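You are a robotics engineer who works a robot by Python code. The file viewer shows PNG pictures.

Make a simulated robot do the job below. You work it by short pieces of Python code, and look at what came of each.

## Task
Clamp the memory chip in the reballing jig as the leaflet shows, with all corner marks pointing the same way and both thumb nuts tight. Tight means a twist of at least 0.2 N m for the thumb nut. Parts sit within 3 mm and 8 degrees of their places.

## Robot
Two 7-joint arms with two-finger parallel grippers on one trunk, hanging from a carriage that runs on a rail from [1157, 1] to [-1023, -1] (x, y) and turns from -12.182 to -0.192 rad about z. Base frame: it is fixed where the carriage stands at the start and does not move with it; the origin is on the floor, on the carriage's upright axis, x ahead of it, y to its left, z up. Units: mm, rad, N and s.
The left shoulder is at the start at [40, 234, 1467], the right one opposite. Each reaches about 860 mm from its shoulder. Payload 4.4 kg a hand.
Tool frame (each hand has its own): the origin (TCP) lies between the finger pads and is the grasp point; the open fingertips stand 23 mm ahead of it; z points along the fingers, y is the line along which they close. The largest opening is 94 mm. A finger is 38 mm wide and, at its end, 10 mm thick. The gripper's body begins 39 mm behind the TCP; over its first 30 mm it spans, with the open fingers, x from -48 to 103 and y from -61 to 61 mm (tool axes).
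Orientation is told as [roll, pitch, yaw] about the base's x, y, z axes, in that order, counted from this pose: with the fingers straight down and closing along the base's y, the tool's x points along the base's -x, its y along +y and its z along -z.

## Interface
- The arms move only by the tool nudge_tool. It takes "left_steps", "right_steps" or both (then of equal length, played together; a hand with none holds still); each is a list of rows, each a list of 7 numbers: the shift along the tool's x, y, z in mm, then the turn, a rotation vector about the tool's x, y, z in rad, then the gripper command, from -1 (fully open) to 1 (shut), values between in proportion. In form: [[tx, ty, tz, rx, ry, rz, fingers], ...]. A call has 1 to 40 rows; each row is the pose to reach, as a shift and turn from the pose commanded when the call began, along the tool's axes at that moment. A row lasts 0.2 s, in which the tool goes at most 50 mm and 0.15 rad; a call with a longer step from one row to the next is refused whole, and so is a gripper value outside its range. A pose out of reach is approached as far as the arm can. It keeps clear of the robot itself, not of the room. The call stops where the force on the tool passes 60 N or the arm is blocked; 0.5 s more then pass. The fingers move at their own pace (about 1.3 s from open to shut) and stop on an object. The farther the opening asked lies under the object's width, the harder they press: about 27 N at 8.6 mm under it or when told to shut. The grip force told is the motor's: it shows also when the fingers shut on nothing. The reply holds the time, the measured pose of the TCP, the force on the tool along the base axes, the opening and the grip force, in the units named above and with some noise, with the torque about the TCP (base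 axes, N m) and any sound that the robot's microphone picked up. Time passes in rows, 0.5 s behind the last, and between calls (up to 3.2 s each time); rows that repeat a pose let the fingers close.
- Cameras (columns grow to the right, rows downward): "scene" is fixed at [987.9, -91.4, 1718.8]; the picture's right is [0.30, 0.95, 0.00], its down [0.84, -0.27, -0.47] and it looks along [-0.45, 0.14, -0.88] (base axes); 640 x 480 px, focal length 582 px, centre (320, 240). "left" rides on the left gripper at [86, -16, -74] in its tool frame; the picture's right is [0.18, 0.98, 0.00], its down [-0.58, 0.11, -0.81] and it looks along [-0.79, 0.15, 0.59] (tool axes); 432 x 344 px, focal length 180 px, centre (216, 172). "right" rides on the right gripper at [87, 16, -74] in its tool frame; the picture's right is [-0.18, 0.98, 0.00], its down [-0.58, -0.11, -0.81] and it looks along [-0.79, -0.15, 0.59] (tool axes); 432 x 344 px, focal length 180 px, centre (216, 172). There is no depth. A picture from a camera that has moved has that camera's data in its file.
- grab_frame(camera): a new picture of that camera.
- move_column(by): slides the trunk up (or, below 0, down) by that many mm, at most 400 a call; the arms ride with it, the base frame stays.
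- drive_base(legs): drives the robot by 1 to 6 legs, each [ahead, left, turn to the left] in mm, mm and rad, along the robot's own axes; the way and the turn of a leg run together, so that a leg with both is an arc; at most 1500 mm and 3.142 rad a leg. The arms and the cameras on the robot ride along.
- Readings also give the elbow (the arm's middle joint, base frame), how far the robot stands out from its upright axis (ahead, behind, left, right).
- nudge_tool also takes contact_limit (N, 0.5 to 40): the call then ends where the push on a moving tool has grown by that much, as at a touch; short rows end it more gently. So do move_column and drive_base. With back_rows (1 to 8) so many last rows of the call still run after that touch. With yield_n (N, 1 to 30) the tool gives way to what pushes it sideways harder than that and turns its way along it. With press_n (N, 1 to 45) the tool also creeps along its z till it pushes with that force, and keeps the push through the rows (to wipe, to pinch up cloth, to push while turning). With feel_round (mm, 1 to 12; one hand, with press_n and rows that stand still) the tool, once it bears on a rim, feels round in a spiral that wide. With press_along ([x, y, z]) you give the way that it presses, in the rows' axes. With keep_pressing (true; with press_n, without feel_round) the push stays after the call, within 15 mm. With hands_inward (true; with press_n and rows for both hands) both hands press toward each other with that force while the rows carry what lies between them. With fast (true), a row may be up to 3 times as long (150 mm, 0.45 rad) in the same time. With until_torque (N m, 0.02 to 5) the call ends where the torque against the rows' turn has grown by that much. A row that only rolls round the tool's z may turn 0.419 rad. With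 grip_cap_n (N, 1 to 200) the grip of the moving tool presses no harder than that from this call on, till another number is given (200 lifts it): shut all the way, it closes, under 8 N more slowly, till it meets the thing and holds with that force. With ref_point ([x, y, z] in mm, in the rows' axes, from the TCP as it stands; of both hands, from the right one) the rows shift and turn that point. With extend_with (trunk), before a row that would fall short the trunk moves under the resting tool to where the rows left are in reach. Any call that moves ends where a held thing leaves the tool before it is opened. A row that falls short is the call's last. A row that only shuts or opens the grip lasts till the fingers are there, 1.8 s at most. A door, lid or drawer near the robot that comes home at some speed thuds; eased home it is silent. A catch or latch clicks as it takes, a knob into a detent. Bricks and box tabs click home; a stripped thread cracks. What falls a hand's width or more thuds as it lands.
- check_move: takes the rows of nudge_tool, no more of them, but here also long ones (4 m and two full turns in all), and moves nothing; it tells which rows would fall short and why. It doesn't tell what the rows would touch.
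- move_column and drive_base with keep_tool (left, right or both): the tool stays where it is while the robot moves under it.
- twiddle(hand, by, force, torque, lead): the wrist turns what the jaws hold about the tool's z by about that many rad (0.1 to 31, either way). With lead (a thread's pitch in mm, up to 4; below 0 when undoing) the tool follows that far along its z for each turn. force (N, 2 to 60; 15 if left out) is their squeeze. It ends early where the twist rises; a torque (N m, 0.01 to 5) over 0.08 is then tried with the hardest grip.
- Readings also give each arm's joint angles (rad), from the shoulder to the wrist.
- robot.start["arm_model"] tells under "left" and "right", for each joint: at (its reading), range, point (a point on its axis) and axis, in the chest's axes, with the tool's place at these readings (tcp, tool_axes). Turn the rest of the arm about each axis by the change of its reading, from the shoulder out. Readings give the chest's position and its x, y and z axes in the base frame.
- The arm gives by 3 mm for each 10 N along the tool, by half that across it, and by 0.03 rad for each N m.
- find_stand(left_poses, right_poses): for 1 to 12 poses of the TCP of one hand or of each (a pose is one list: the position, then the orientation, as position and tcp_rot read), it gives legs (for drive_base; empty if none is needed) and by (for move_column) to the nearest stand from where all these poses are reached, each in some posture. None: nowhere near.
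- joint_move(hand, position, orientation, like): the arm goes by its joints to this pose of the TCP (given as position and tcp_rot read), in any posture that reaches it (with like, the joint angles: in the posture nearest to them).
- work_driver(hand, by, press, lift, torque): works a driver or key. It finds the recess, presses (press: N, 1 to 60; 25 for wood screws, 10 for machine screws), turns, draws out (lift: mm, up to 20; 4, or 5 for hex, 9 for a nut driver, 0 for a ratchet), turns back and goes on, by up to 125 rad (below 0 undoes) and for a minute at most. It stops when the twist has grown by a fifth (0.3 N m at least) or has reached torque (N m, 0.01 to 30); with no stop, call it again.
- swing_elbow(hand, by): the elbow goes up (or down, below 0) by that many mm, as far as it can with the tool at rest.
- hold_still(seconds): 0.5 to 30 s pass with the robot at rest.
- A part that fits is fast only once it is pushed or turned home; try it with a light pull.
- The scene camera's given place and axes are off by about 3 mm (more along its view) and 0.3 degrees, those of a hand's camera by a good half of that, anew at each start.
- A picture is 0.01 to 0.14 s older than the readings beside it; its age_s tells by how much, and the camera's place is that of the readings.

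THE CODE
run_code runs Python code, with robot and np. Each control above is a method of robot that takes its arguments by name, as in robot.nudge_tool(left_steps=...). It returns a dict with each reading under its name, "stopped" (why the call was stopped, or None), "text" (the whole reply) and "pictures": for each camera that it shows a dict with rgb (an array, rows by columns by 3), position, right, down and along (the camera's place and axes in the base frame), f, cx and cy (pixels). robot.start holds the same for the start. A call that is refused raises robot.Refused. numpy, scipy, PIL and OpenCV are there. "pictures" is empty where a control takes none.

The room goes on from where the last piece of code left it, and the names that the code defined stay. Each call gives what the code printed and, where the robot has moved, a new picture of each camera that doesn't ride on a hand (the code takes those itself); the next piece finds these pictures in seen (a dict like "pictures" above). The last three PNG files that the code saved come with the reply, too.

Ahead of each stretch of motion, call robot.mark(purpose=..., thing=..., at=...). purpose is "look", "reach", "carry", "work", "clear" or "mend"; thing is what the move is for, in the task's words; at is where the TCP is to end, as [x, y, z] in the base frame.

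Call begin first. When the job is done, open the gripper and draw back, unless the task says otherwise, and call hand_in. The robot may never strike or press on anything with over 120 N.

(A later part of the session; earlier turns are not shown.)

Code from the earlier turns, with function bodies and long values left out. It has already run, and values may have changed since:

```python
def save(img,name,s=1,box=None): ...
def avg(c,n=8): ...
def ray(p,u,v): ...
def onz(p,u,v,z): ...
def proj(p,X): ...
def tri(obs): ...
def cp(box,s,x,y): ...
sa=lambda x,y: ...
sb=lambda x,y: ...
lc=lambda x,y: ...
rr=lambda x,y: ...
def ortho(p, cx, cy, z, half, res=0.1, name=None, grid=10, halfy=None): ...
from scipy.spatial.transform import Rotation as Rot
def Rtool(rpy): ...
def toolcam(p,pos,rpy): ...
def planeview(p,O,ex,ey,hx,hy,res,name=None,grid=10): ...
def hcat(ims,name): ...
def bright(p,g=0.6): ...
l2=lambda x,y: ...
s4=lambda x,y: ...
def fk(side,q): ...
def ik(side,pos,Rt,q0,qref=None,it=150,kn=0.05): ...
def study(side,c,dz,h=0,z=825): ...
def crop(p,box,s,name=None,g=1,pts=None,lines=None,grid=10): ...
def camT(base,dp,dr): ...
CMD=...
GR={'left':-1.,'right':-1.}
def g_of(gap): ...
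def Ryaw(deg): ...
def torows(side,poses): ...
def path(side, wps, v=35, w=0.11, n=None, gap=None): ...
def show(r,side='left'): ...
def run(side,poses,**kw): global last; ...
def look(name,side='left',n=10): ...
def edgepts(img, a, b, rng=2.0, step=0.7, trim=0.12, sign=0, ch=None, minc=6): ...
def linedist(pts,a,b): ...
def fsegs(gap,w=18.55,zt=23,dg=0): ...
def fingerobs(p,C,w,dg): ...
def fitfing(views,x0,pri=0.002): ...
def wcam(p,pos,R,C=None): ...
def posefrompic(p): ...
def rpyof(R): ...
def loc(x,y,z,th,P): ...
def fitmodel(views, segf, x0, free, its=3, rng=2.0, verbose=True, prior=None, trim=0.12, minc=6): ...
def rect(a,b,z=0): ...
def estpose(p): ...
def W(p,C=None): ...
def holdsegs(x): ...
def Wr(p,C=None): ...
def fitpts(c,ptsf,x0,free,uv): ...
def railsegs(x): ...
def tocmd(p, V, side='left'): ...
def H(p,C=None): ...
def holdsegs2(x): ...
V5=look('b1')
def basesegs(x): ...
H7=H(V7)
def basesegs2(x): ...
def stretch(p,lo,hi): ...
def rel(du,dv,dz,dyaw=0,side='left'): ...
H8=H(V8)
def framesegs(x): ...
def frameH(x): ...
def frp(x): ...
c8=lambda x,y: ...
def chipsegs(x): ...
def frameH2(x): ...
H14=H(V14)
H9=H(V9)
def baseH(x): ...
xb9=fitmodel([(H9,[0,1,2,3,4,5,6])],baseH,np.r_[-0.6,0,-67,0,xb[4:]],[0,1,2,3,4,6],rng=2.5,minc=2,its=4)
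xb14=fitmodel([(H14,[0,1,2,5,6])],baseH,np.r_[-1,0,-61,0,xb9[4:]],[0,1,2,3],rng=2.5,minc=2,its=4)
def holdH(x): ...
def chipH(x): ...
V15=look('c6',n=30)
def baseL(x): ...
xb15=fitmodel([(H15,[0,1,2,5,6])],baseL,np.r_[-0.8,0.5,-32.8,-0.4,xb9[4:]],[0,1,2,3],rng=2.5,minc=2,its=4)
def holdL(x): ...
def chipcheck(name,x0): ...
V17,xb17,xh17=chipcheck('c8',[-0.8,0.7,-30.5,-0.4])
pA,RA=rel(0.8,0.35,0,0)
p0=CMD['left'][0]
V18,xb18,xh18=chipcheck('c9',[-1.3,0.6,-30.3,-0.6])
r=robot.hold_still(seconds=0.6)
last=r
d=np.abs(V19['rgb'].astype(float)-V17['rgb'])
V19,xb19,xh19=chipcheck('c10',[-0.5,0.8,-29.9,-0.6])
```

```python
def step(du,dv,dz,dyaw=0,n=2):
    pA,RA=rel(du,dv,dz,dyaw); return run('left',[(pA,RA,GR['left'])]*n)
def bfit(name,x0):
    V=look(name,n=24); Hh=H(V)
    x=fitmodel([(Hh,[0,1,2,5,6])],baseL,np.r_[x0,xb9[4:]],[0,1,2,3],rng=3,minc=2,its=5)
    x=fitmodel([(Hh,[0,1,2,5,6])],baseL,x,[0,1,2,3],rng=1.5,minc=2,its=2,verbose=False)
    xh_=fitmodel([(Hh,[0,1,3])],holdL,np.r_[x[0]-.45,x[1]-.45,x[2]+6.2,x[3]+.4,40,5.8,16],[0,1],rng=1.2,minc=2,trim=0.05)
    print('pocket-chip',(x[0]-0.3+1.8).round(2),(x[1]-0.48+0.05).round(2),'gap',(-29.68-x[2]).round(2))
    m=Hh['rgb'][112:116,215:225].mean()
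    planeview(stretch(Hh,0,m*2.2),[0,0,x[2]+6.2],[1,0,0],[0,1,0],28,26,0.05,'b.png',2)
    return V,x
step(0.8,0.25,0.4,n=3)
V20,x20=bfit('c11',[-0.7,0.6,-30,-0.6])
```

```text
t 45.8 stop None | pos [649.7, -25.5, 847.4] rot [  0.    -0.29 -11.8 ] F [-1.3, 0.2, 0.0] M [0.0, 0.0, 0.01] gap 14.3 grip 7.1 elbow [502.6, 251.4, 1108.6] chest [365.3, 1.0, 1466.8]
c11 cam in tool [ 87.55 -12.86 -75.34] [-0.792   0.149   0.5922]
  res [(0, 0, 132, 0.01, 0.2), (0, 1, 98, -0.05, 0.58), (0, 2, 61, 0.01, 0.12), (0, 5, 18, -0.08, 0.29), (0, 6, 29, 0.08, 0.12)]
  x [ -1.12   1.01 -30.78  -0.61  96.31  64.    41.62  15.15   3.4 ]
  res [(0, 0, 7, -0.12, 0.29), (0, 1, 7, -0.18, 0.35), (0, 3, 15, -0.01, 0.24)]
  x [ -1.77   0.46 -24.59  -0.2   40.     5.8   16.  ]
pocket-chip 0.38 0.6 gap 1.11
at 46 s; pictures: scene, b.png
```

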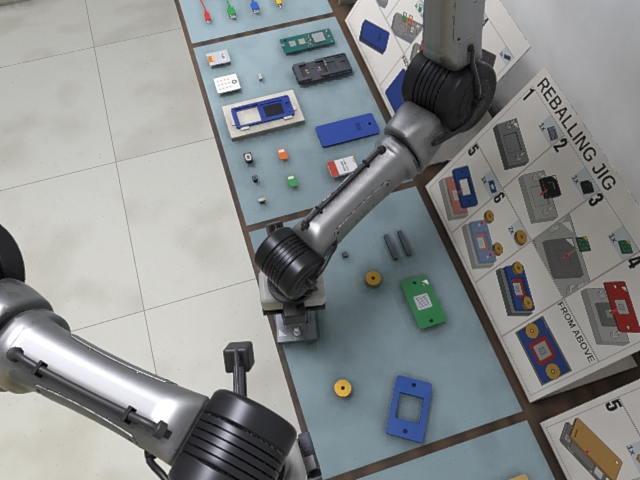

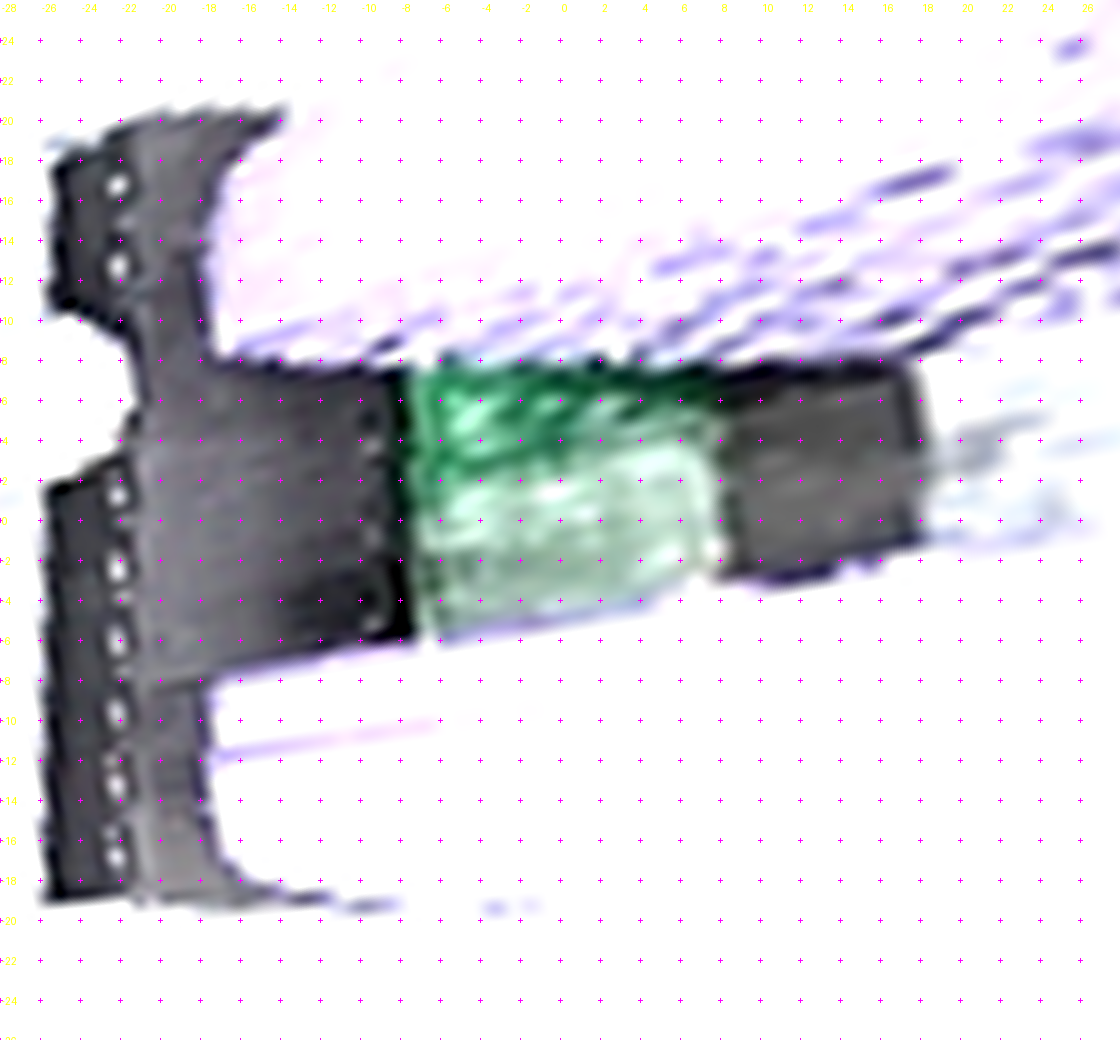

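```python
step(0.4,0.8,-0.4,n=3)
V21,x21=bfit('c12',[-1.3,0.6,-30.5,-0.6])
```

```text
t 46.5 stop None | pos [649.0, -22.3, 846.6] rot [  0.    -0.29 -11.8 ] F [0.6, 0.4, -0.4] M [0.04, -0.01, -0.01] gap 14.3 grip 7.7 elbow [502.6, 251.4, 1108.6] chest [365.3, 1.0, 1466.8]
c12 cam in tool [ 85.86 -15.57 -75.03] [-0.7915  0.1482  0.593 ]
  res [(0, 0, 134, -0.05, 0.2), (0, 1, 99, -0.07, 0.64), (0, 2, 61, -0.0, 0.19), (0, 5, 18, -0.04, 0.19), (0, 6, 29, 0.09, 0.09)]
  x [-1.410e+00 -6.000e-02 -2.963e+01 -6.000e-01  9.631e+01  6.400e+01
  4.162e+01  1.515e+01  3.400e+00]
  res [(0, 0, 7, -0.1, 0.12), (0, 1, 7, -0.1, 0.33), (0, 3, 16, -0.0, 0.16)]
  x [ -2.1   -0.5  -23.45  -0.19  40.     5.8   16.  ]
pocket-chip 0.1 -0.48 gap -0.03
at 47 s; pictures: scene, b.png
```

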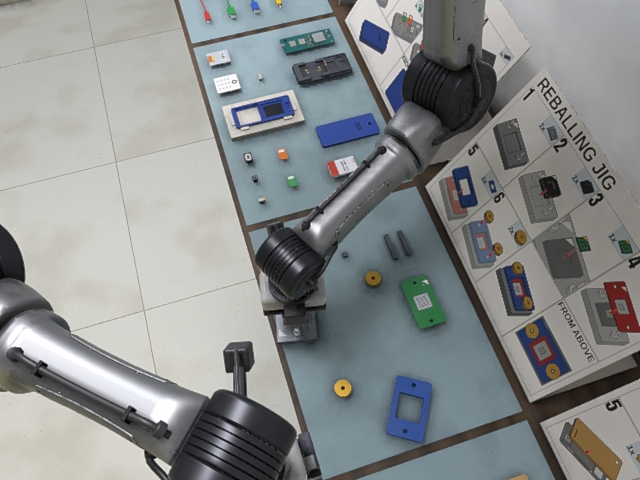

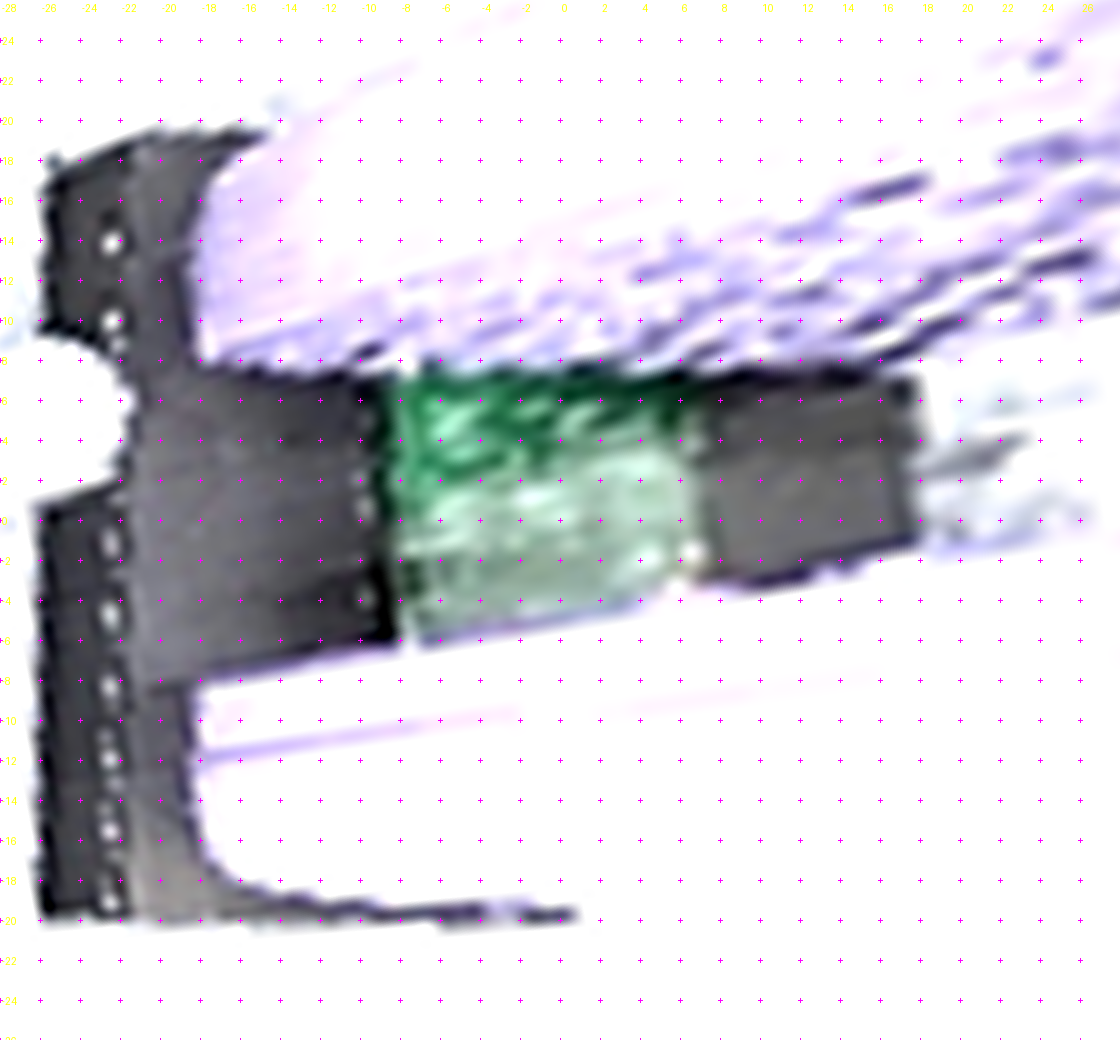

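```python
robot.mark(purpose='clear',thing='memory chip',at=list(CMD['left'][0]))
p0,Rr=CMD['left']
r=run('left',[(p0,Rr,g_of(26))]*3)
print(r['text'][:120])
V22,x22=bfit('c13',x21[:4]); H22=H(V22)
crop(H22,(185,100,255,165),16,'a.png',.6,grid=0)
planeview(bright(H22,.6),[x22[0]-.3,x22[1]-.48,x22[2]+6.2],[1,0,0],[0,1,0],14,14,0.03,'b.png',2)
```

```text
t 47.7 stop None | pos [650.0, -23.4, 846.8] rot [  0.    -0.29 -11.8 ] F [-0.1, -0.4, 0.5] M [0.02, -0.05, 0.04] gap 26.5 grip 0.0 elbow [502.6, 251.4, 1108.6] chest [365.3, 1.0, 1466.8]
clock: 47.7
left_position: [650.0, -23.4, 846.8]
left_tcp_rot: [0.0, -0.005, -0.206]
left_wrist_force: [-0.1, -0.4, 0.5]
c13 cam in tool [ 85.83 -14.74 -75.33] [-0.7916  0.1495  0.5927]
  res [(0, 0, 135, -0.1, 0.2), (0, 1, 97, -0.09, 0.63), (0, 2, 62, -0.09, 0.13), (0, 5, 20, 0.05, 0.34), (0, 6, 29, 0.1, 0.1)]
  x [-2.500e+00 -6.000e-02 -2.945e+01 -5.900e-01  9.631e+01  6.400e+01
  4.162e+01  1.515e+01  3.400e+00]
  res [(0, 0, 7, 0.19, 0.31), (0, 1, 7, 0.31, 0.47), (0, 3, 16, -0.0, 0.2)]
  x [ -3.22  -0.15 -23.25  -0.18  40.     5.8   16.  ]
pocket-chip -1.0 -0.48 gap -0.23
at 48 s; pictures: scene, a.png, b.png
```

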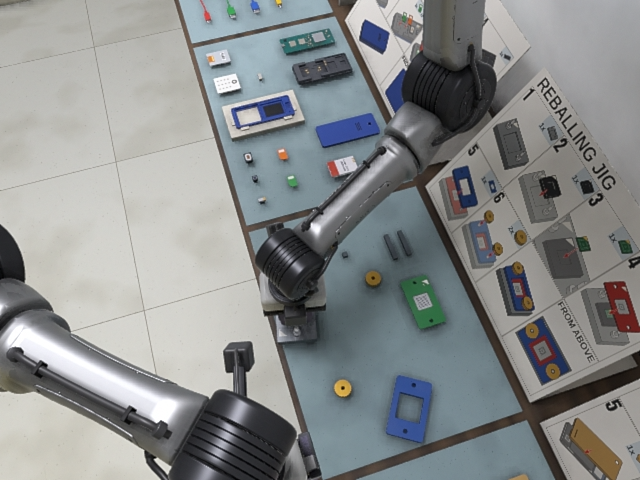

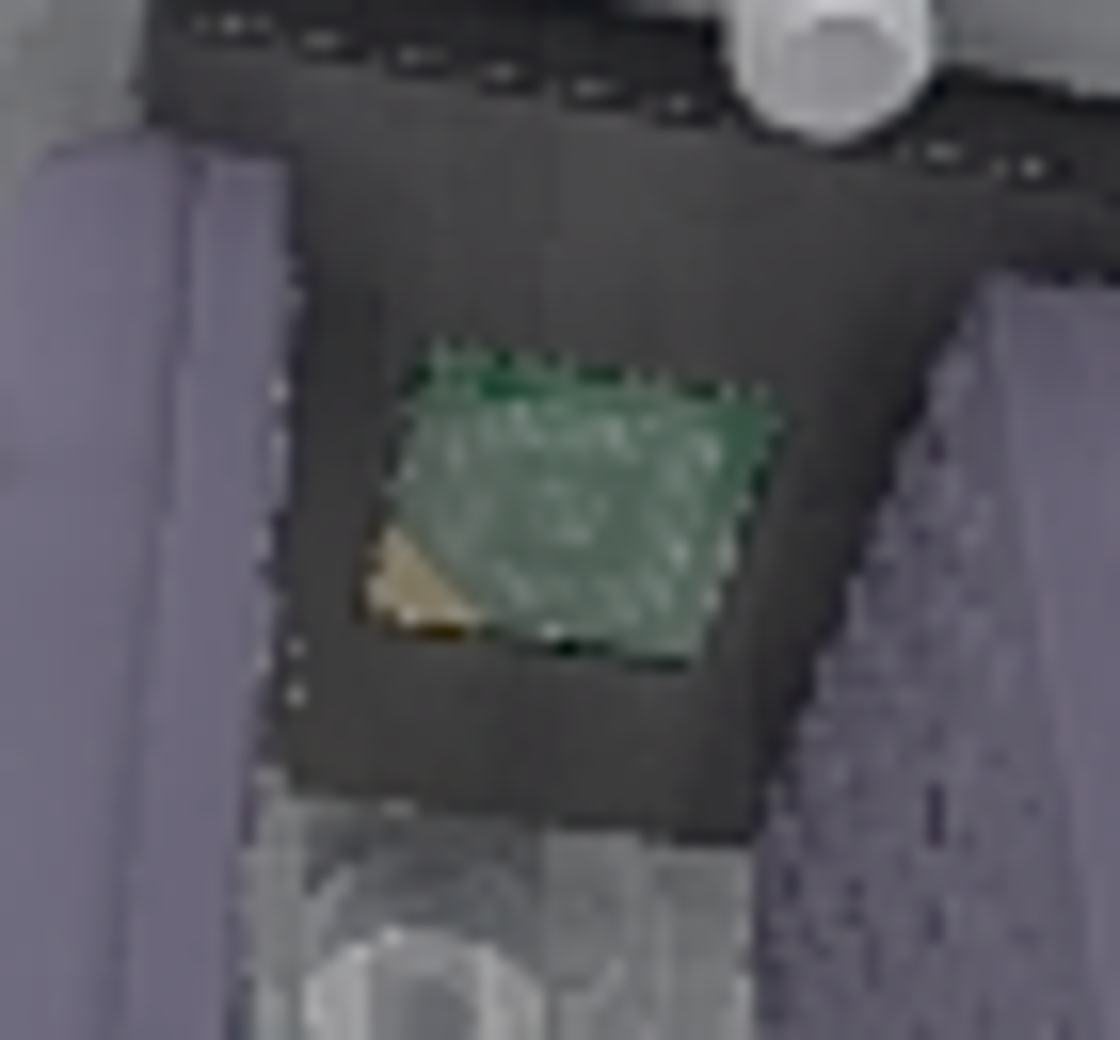

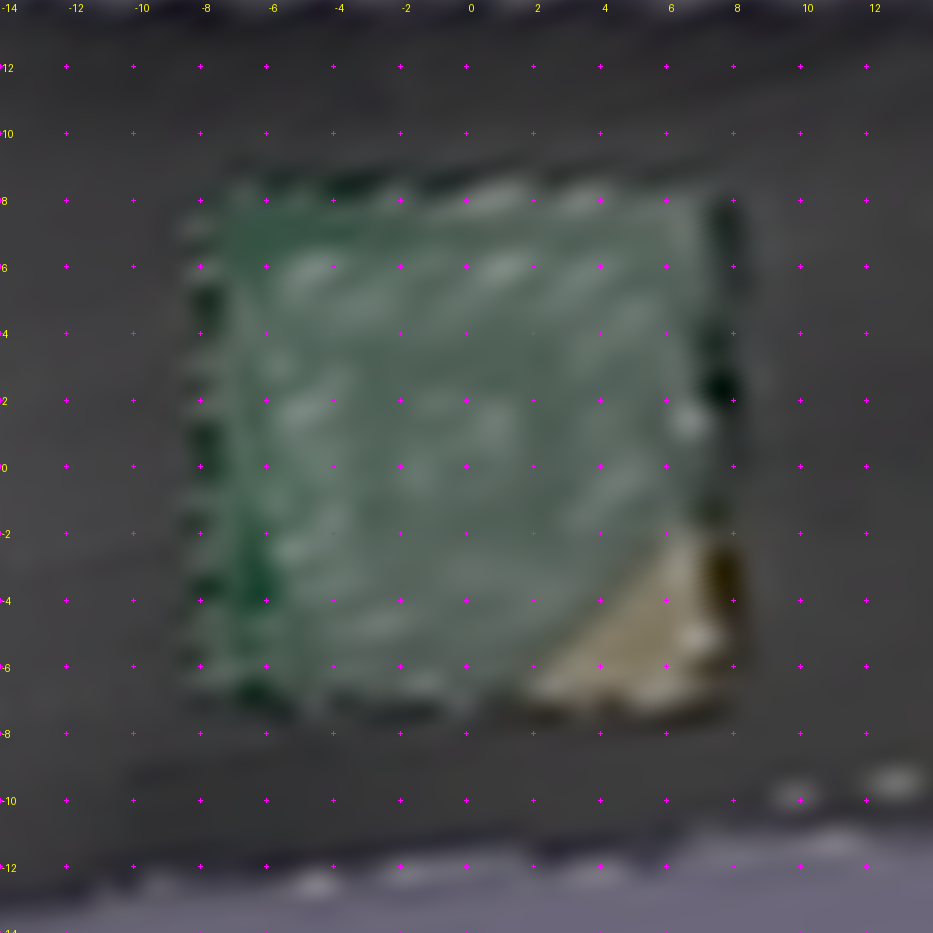

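```python
def stensegs(x): # x,y,z,th,a,b,win
    return loc(*x[:4],rect(x[4],x[5])+rect(x[6],x[6]))
W5=Wr(V5)
RB=[1,0,-1]
def stenA(x):
    a,b,w=x[4:7]
    return loc(*x[:4],[((-a/2+3,-b/2,0),(15,-b/2,0)),((a/2,b/2-3,0),(a/2,0,0)),((a/2-3,b/2,0),(-a/2+3,b/2,0)),((-a/2,b/2-3,0),(-a/2,-b/2+3,0))]+rect(w,w))
c25=lambda x,y:cp((0,0),2.5,x,y)
x=fitpts(W5,lambda x:loc(*x[:4],[(-36,0,0),(36,0,0),(0,0,0)]),[518,18,803,59,88,48,26],[0,1,2,3],[c25(522,118),c25(651,248),c25(594,188)])
x[2]=803.3
x=fitpts(W5,lambda x:loc(*x[:4],[(-36,0,0),(36,0,0),(0,0,0)]),x,[0,1,3],[c25(522,118),c25(651,248),c25(594,188)])
xs5=fitmodel([(W5,[0,1,2,3,4,5,6,7])],stenA,x,[0,1,3,4,5,6],rng=2.5)
robot.mark(purpose='clear',thing='memory chip',at=[650,-23,882])
p0,Rr=CMD['left']
r=run('left',path('left',[(p0+[0,0,36],Rr)],v=16,gap=40))
V23=look('c14',n=24); H23=H(V23)
xb23=fitmodel([(H23,[0,1,2,5,6])],baseH,np.r_[-2,0,-65,-0.5,xb9[4:]],[0,1,2,3],rng=3,minc=2,its=5)
xh23=fitmodel([(H23,[0,1,2])],holdsegs,np.r_[xb23[0],xb23[1],xb23[2]+6.2,0,40,5.8,16],[0,1,3],rng=1.5,minc=2)
GR_=[-.5,1,-.5]
crop(H23,(150,10,300,150),8,'a.png',.7,grid=0)
planeview(bright(H23,.6),xh23[:3],[1,0,0],[0,1,0],22,22,0.05,'b.png',2)
```

```text
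pts [519.28  18.64 802.33  59.03  88.    48.    26.  ] 0.63
  pts [518.89  18.48 803.3   59.04  88.    48.    26.  ] 0.68
  res [(0, 0, 61, 0.1, 0.21), (0, 1, 23, -0.1, 0.07), (0, 2, 100, 0.0, 0.19), (0, 3, 60, -0.01, 0.09), (0, 4, 26, -0.0, 0.04), (0, 5, 29, -0.1, 0.06), (0, 6, 29, 0.1, 0.05), (0, 7, 32, -0.0, 0.06)]
  x [519.17  18.57 803.3   58.68  88.11  48.09  25.35]
t 49.0 stop None | pos [651.0, -21.5, 884.7] rot [  0.    -0.29 -11.8 ] F [0.5, 0.0, -1.1] M [0.01, 0.0, 0.0] gap 40.3 grip 0.0 elbow [502.8, 265.5, 1104.2] chest [365.3, 0.9, 1466.8]
c14 cam in tool [ 86.43 -16.3  -74.03] [-0.792   0.1472  0.5925]
  res [(0, 0, 110, -0.09, 0.19), (0, 1, 104, 0.03, 0.52), (0, 2, 92, -0.02, 0.19), (0, 5, 17, -0.02, 0.14), (0, 6, 25, 0.09, 0.1)]
  x [ -2.42  -0.36 -66.21  -0.68  96.31  64.    41.62  15.15   3.4 ]
  res [(0, 0, 45, 0.28, 0.25), (0, 1, 47, 0.09, 0.41), (0, 2, 48, 0.28, 0.15)]
  x [ -2.84  -0.62 -60.01  -0.61  40.     5.8   16.  ]
at 49 s; pictures: scene, a.png, b.png
```

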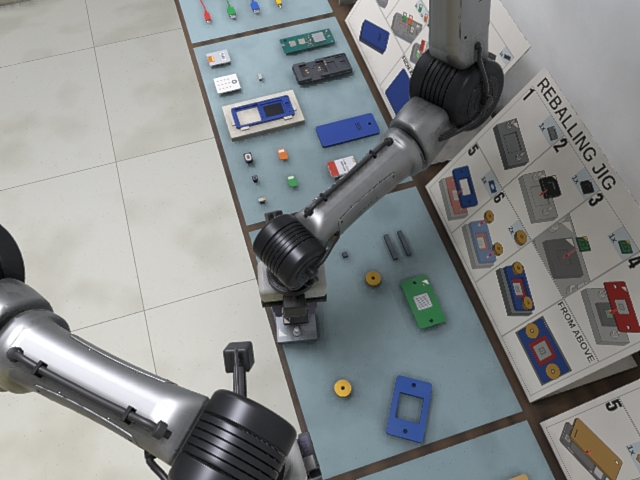

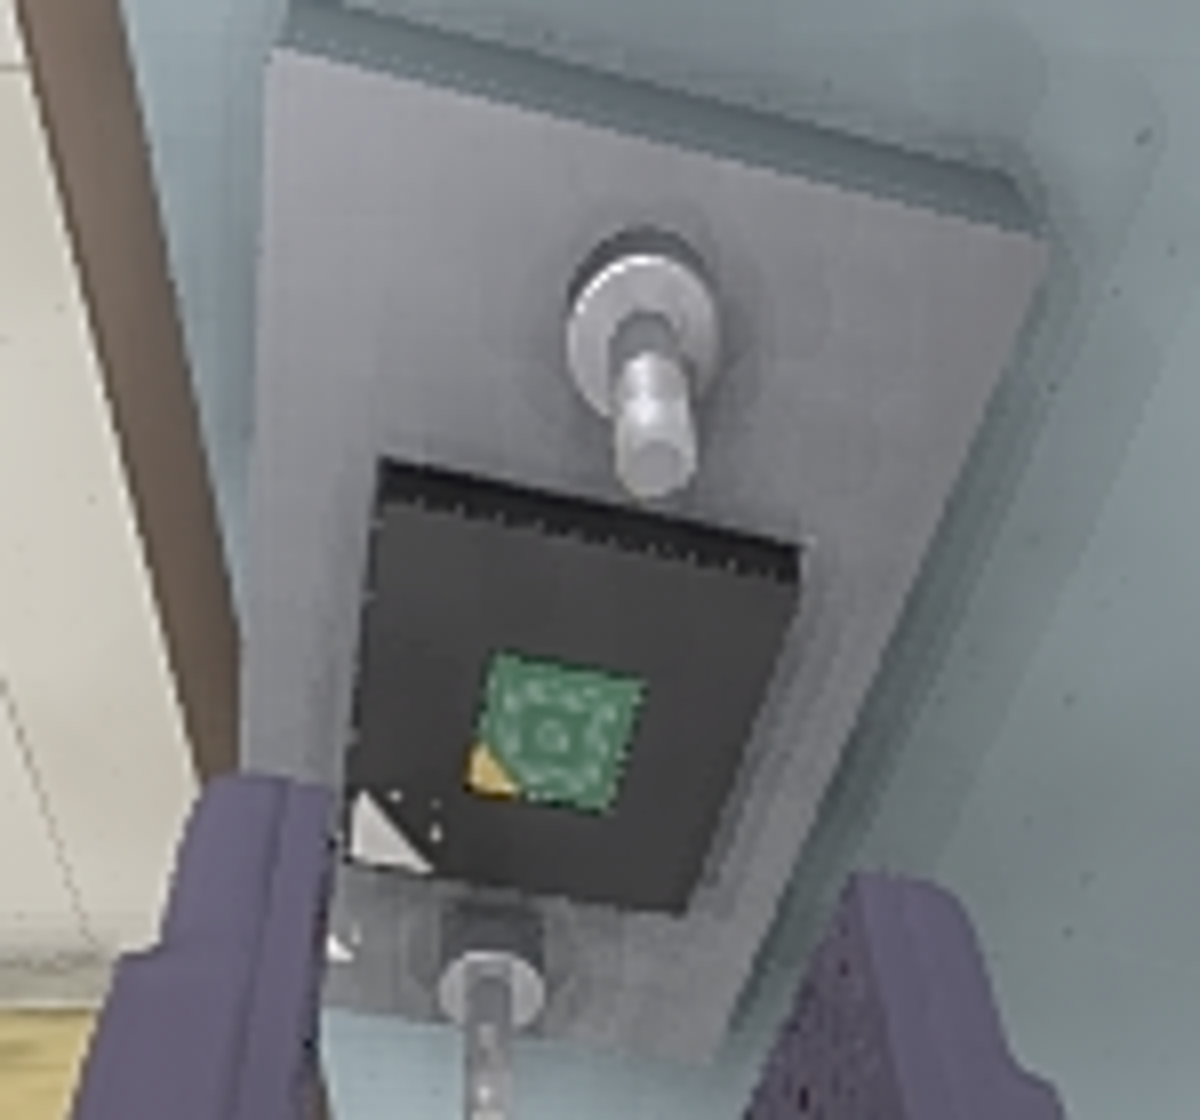

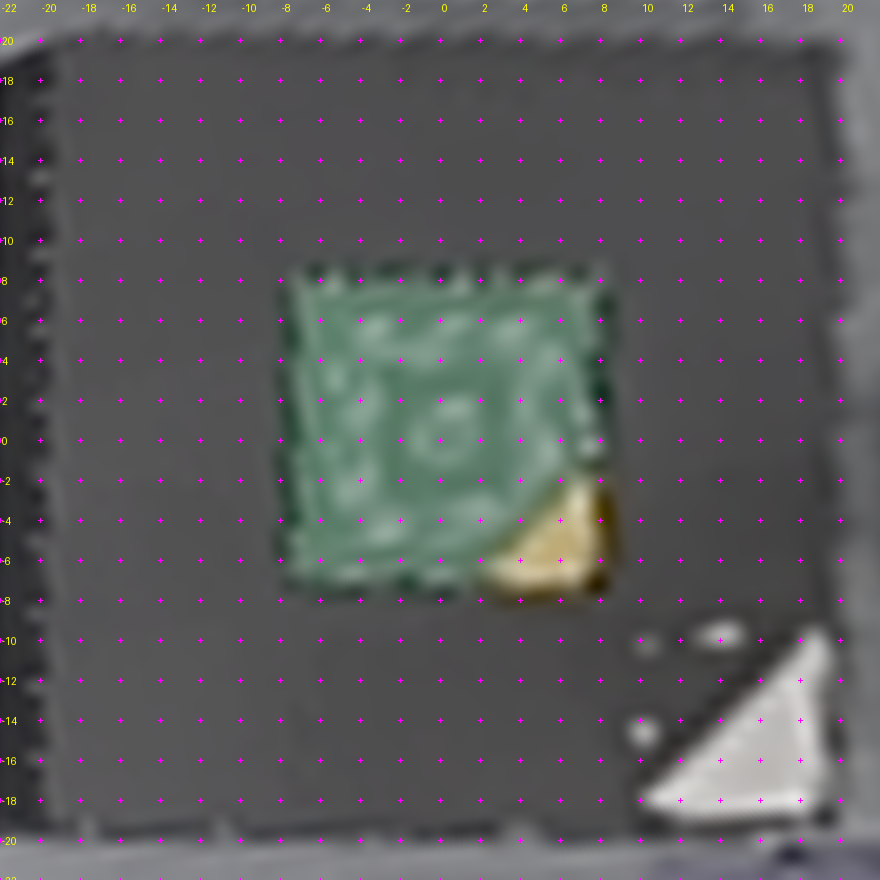

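```python
def sync(V):
    CMD['left'][0]=0.6*V['tcp']+0.4*posefrompic(V)[0]
sync(V23); print(CMD['left'][0],rpyof(CMD['left'][1]))
robot.mark(purpose='reach',thing='red stencil',at=[519.2,18.6,825.5])
ps=path('left',[((575,0,884),Ryaw(25)),((519.2,18.6,843),Ryaw(58.7))],v=30,w=0.125,gap=57)
print(len(ps),robot.check_move(left_steps=torows('left',ps))['text'])
r=run('left',ps)
V24=look('s1',n=24); H24=H(V24)
def stenH(x):
    a,b,w=x[4:7]
    return loc(*x[:4],[((-a/2+3,-b/2,0),(-12,-b/2,0)),((a/2,b/2-6,0),(a/2,-12,0)),((-12,b/2,0),(-a/2+3,b/2,0)),((-a/2,b/2-3,0),(-a/2,-b/2+3,0))]+rect(w,w))
xs24=fitmodel([(H24,[0,1,2,3,4,5,6,7])],stenH,[0,0,-39.7,0,88,48,25.3],[0,1,2,3],rng=3.5,its=5)
crop(H24,(150,20,300,170),8,'a.png',.7,grid=0,lines=[proj(H24,s) for s in stenH(xs24)])
```

```text
[650.77125574 -21.65189564 884.67266947] [ 7.95138670e-16 -2.86478898e-01 -1.18029306e+01]
14 every row is in reach
t 52.1 stop None | pos [519.1, 17.8, 840.5] rot [ 0.06  0.34 58.73] F [-0.4, 0.1, -0.2] M [0.02, 0.01, -0.01] gap 56.3 grip 0.0 elbow [328.6, 267.4, 1098.4] chest [365.2, 1.0, 1466.7]
s1 cam in tool [ 86.02 -15.27 -75.8 ] [-0.792   0.1476  0.5924]
  res [(0, 0, 50, -0.28, 0.17), (0, 1, 33, -0.57, 0.33), (0, 2, 48, -0.23, 0.16), (0, 3, 80, 0.2, 0.15), (0, 4, 30, 0.16, 0.18), (0, 5, 33, -0.31, 0.14), (0, 6, 30, 0.07, 0.16), (0, 7, 38, -0.41, 0.2)]
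  x [ -0.27  -0.29 -36.93  -0.18  88.    48.    25.3 ]
at 52 s; pictures: scene, a.png
```

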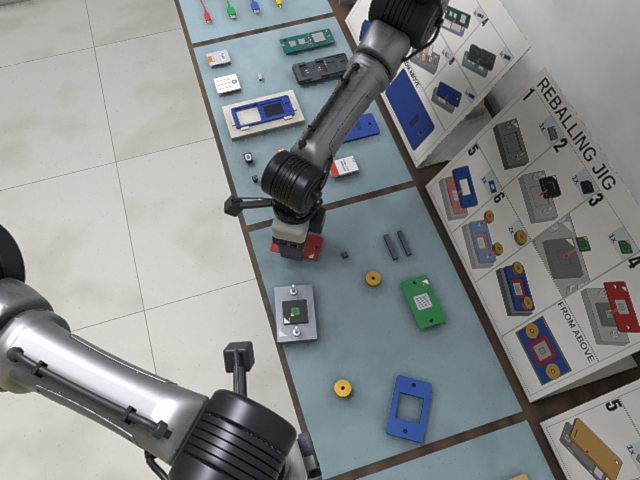

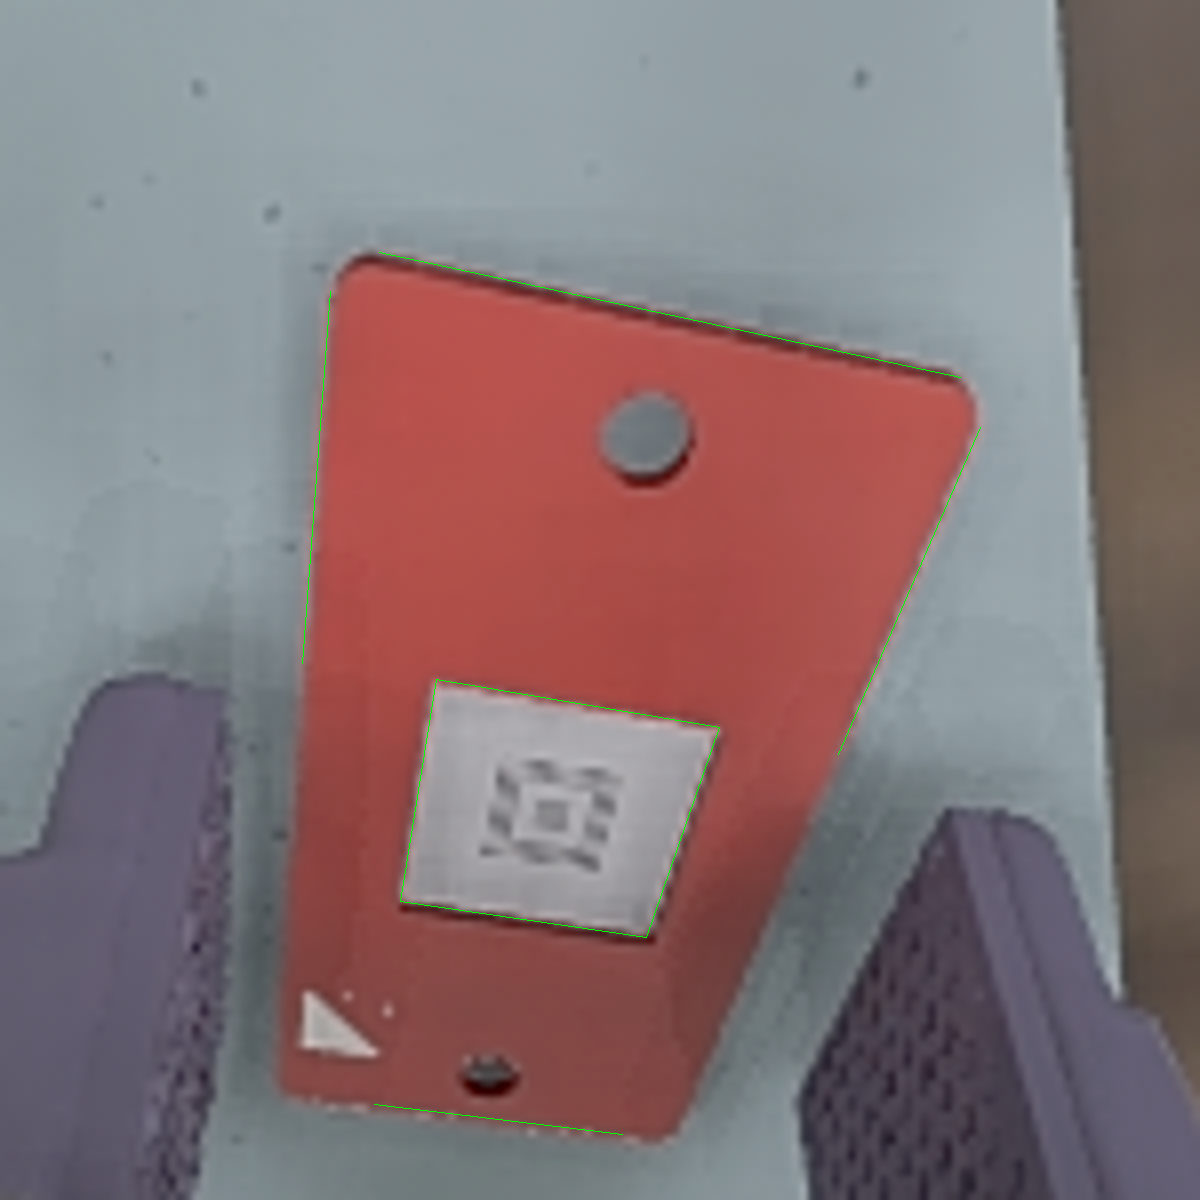

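```python
pA,RA=rel(0,-0.3,0,-0.2); g=GR['left']
r=run('left',[(pA+[0,0,z],RA,g) for z in (-4,-8.5,-12,-13.5,-14.5,-15.5,-16.5,-17.5)],contact_limit=2)
p0,Rr=CMD['left']
r=run('left',[(p0,Rr,g)]*3+[(p0,Rr,1.0)]*5,press_n=2,grip_cap_n=10)
V25=look('s2',n=24); H25=H(V25)
def stenH(x): # x,y,ztop,th,a,b,win,h
    a,b,w,h=x[4:8]
    return loc(*x[:4],[((-a/2+3,-b/2,0),(-22,-b/2,0)),((a/2,b/2-6,0),(a/2,-12,0)),((-22,b/2,0),(-a/2+3,b/2,0)),((-a/2,b/2-3,-h),(-a/2,-b/2+3,-h)),((-a/2,b/2-3,0),(-a/2,-b/2+3,0))])
xs25=fitmodel([(H25,[0,1,2,(3,1,[0,1,1]),(4,-1,[1,0,0])])],stenH,[0,0,-21.8,0,88,48,25.3,1.8],[0,1,2,3,7],rng=2.5,its=5)
crop(H25,(150,30,300,190),7,'a.png',.7,grid=0,lines=[proj(H25,s) for s in stenH(xs25)])
```

```text
t 54.4 stop stopped in row 8 (left hand): the force on the tool changed by as much as was asked; the commanded pose now lies on the row's line, as far along as the tool got | pos [519.4, 16.9, 825.8] rot [ 0.    0.29 58.56] F [-2.0, -0.1, 1.0] M [-0.01, -0.02, 0.0] gap 56.3 grip 0.1 elbow [334.0, 260.6, 1098.9] chest [365.3, 1.0, 1466.7]
t 57.2 stop None | pos [519.7, 16.8, 825.7] rot [-0.11  0.   58.56] F [-0.2, 1.4, 3.0] M [-0.03, 0.03, -0.04] gap 47.4 grip 7.9 elbow [331.2, 259.7, 1099.4] chest [365.3, 1.0, 1466.7]
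s2 cam in tool [ 83.78 -14.57 -75.17] [-0.792   0.1484  0.5922]
  res [(0, 0, 35, -0.02, 0.18), (0, 1, 35, -0.18, 0.25), (0, 2, 34, -0.12, 0.14), (0, 3, 86, 0.0, 0.14), (0, 4, 87, 0.0, 0.12)]
  x [ 6.400e-01 -8.000e-02 -2.181e+01  5.000e-02  8.800e+01  4.800e+01
  2.530e+01  2.080e+00]
at 57 s; pictures: scene, a.png
```

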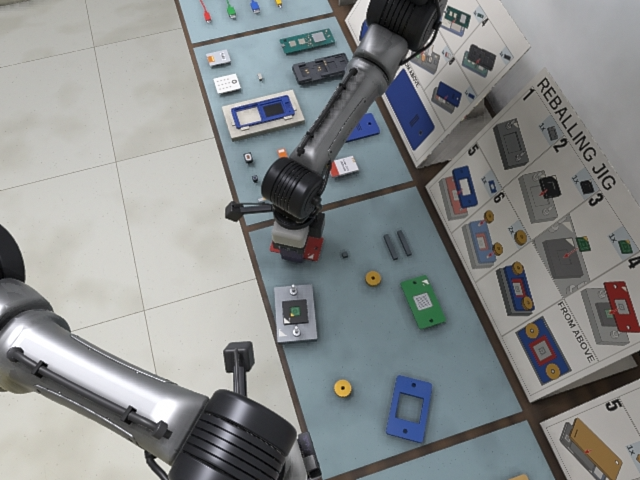

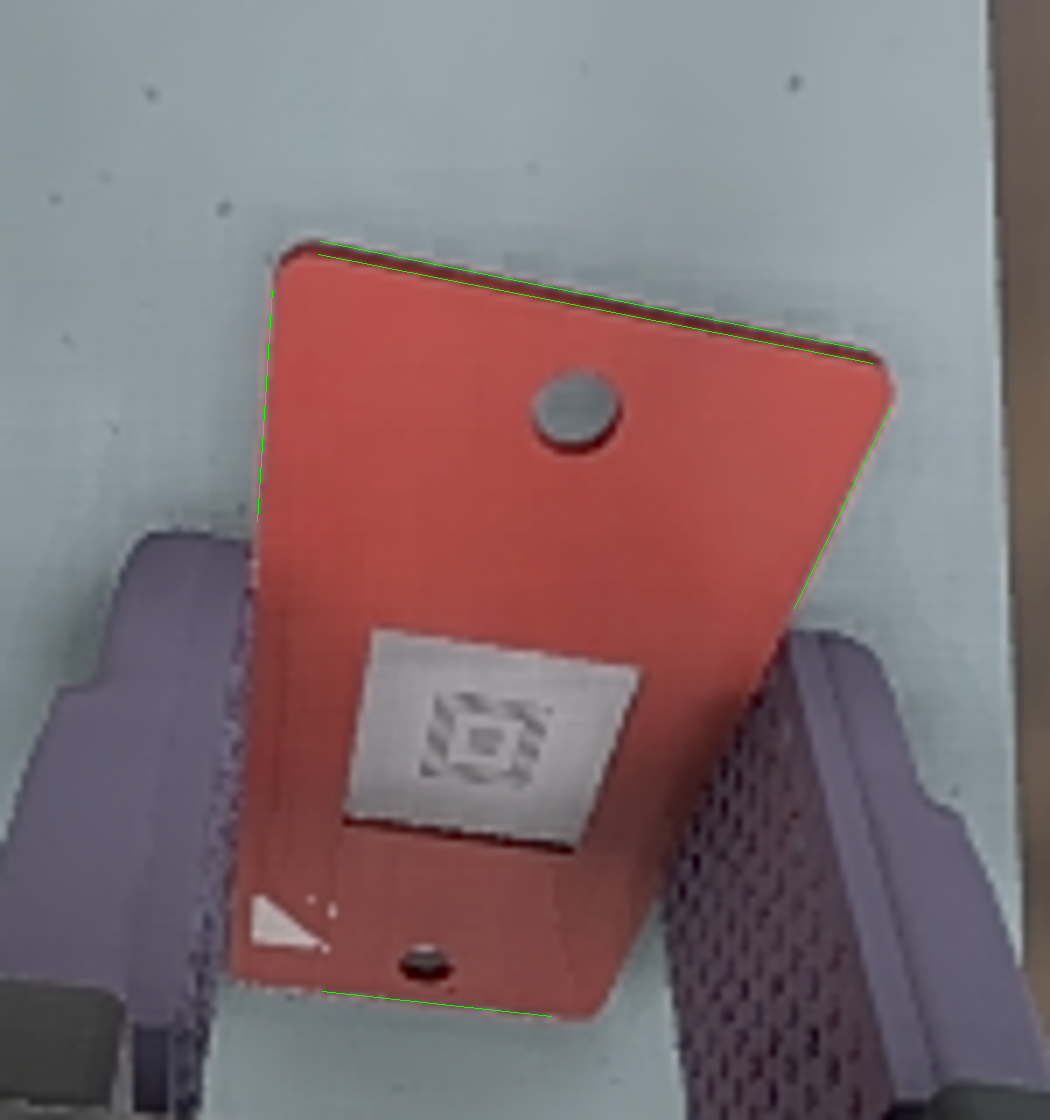

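```python
def circ(c,r,n=40,a0=0,a1=360):
    t=np.radians(np.linspace(a0,a1,n)); return np.stack([c[0]+r*np.cos(t),c[1]+r*np.sin(t),np.full(n,c[2])],-1)
xb7b=fitmodel([(H7,[0,1,2,5,6])],baseL,np.r_[-0.1,-0.9,-32.5,0.3,xb9[4:]],[0,1,2,3],rng=1.5,minc=2)
xb8b=fitmodel([(H8,[0,1,2,5,6])],baseL,np.r_[-0.7,0.2,-25.5,0,xb9[4:]],[0,1,2,3],rng=1.5,minc=2)
def inbase(Hh,x):  # camera in base frame (origin: centre of base top)
    Rz=Rot.from_euler('z',-x[3],degrees=True).as_matrix(); q=dict(Hh); q['position']=Rz@(Hh['position']-x[:3])
    for k in ['right','down','along']: q[k]=Rz@Hh[k]
    return q
BV=[inbase(H8,xb8b),inbase(H(V15),xb15),inbase(H9,xb9),inbase(H14,xb14)]
for B in BV: print(B['position'].round(1))
ims=[]
for B in BV[:3]:
    u,v=proj(B,[-36,0,14]).round().astype(int)
    L=[proj(B,circ((-36,0,z),r)) for z,r in ((0,6.3),(6,6.3),(6,2.7),(25,2.7),(26,1.8))]
    ims.append(crop(B,(u-15,v-27,u+15,v+27),14,None,1,lines=L,grid=0))
hcat(ims,'a.png')
hcat([planeview(H25,[0.64-36,-0.08,-21.8],[1,0,0],[0,1,0],6,6,0.025,None,1),planeview(H25,[0.64+36,-0.08,-21.8],[1,0,0],[0,1,0],6,6,0.025,None,1)],'b.png')
```

```text
res [(0, 0, 129, -0.11, 0.21), (0, 1, 95, -0.07, 0.53), (0, 2, 59, -0.1, 0.15), (0, 5, 19, 0.28, 0.35), (0, 6, 28, 0.09, 0.2)]
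  x [  0.74  -0.95 -33.41   0.18  96.31  64.    41.62  15.15   3.4 ]
  res [(0, 0, 135, 0.08, 0.18), (0, 1, 97, -0.18, 0.68), (0, 2, 58, 0.06, 0.34), (0, 5, 20, -0.09, 0.46), (0, 6, 29, -0.1, 0.1)]
  x [-2.000e-02  2.700e-01 -2.615e+01 -1.700e-01  9.631e+01  6.400e+01
  4.162e+01  1.515e+01  3.400e+00]
[-85.3 -19.7  99. ]
[-85.2 -20.5 105.1]
[-85.8 -18.5 141.3]
[-82.7 -19.7 134.5]
at 57 s; pictures: a.png, b.png
```

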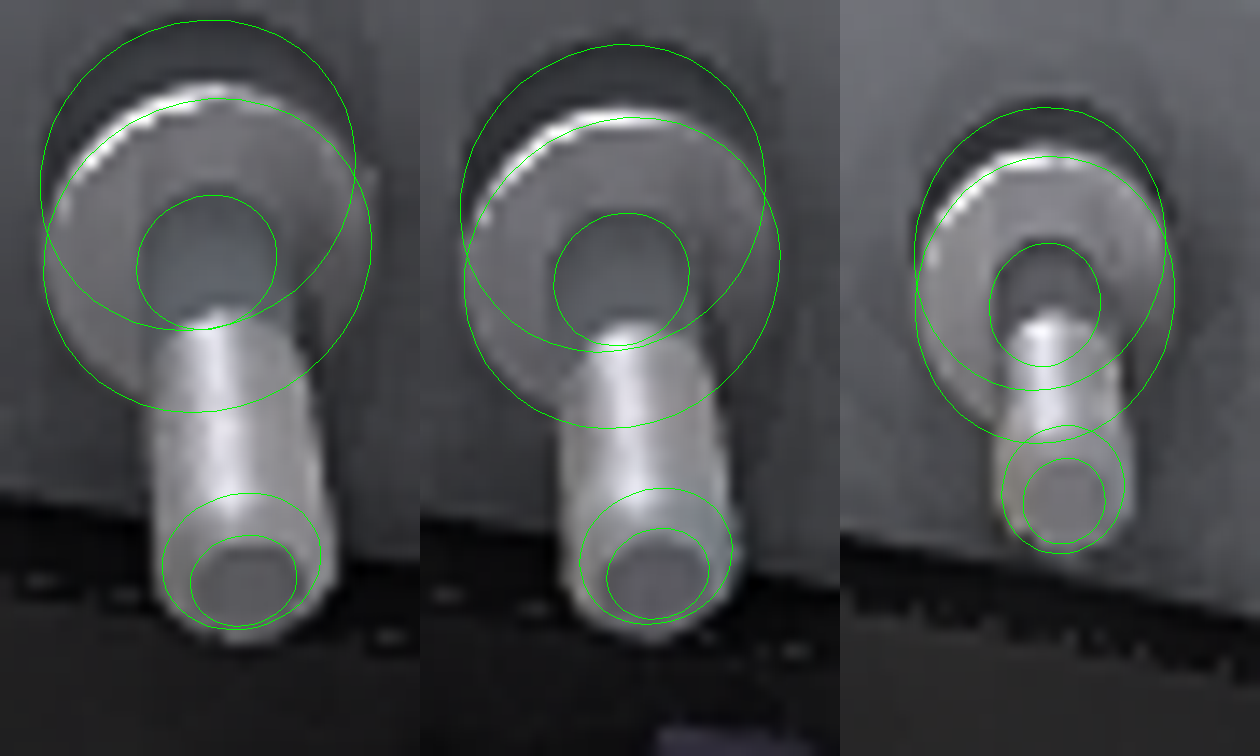

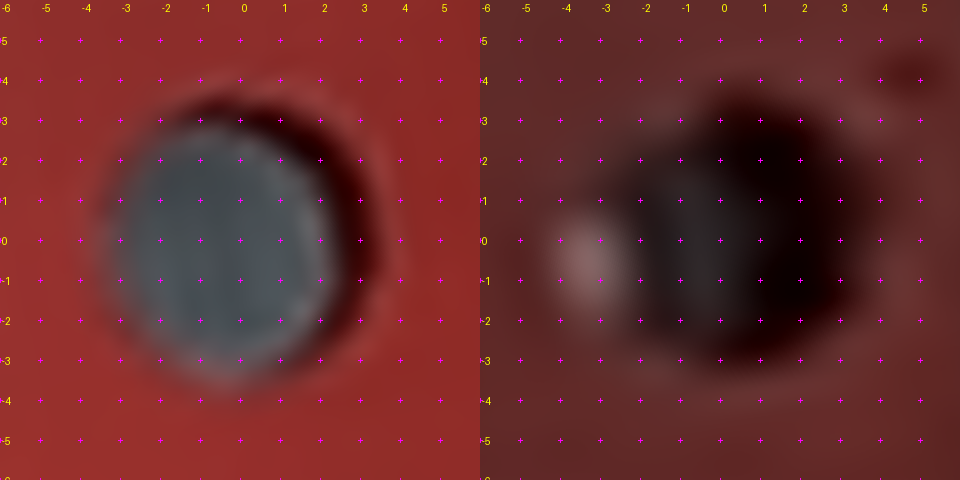

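```python
sync(V25)
robot.mark(purpose='carry',thing='red stencil',at=[648.3,-22.8,847.5])
p0,Rr=CMD['left']
ps=path('left',[(p0+[0,0,18],Rr),((545,8,880),Ryaw(38)),((610,-14,884),Ryaw(2)),((648.0,-22.7,878),Ryaw(-12.4))],v=30,w=0.12)
ps=[(p0+[0,0,2],Rr,1.0)]+ps
r=run('left',ps)
V26=look('s3',n=24); H26=H(V26)
crop(H26,(140,0,310,180),6.5,'a.png',.7,grid=0)
```

```text
t 60.9 stop None | pos [646.1, -23.4, 877.7] rot [ -0.29   0.   -12.55] F [0.5, 0.5, -0.5] M [-0.02, 0.02, 0.01] gap 47.4 grip 7.8 elbow [499.4, 263.9, 1105.6] chest [363.6, 0.7, 1467.2]
s3 cam in tool [ 86.33 -14.78 -75.23] [-0.7915  0.1485  0.5928]
at 61 s; pictures: scene, a.png
```

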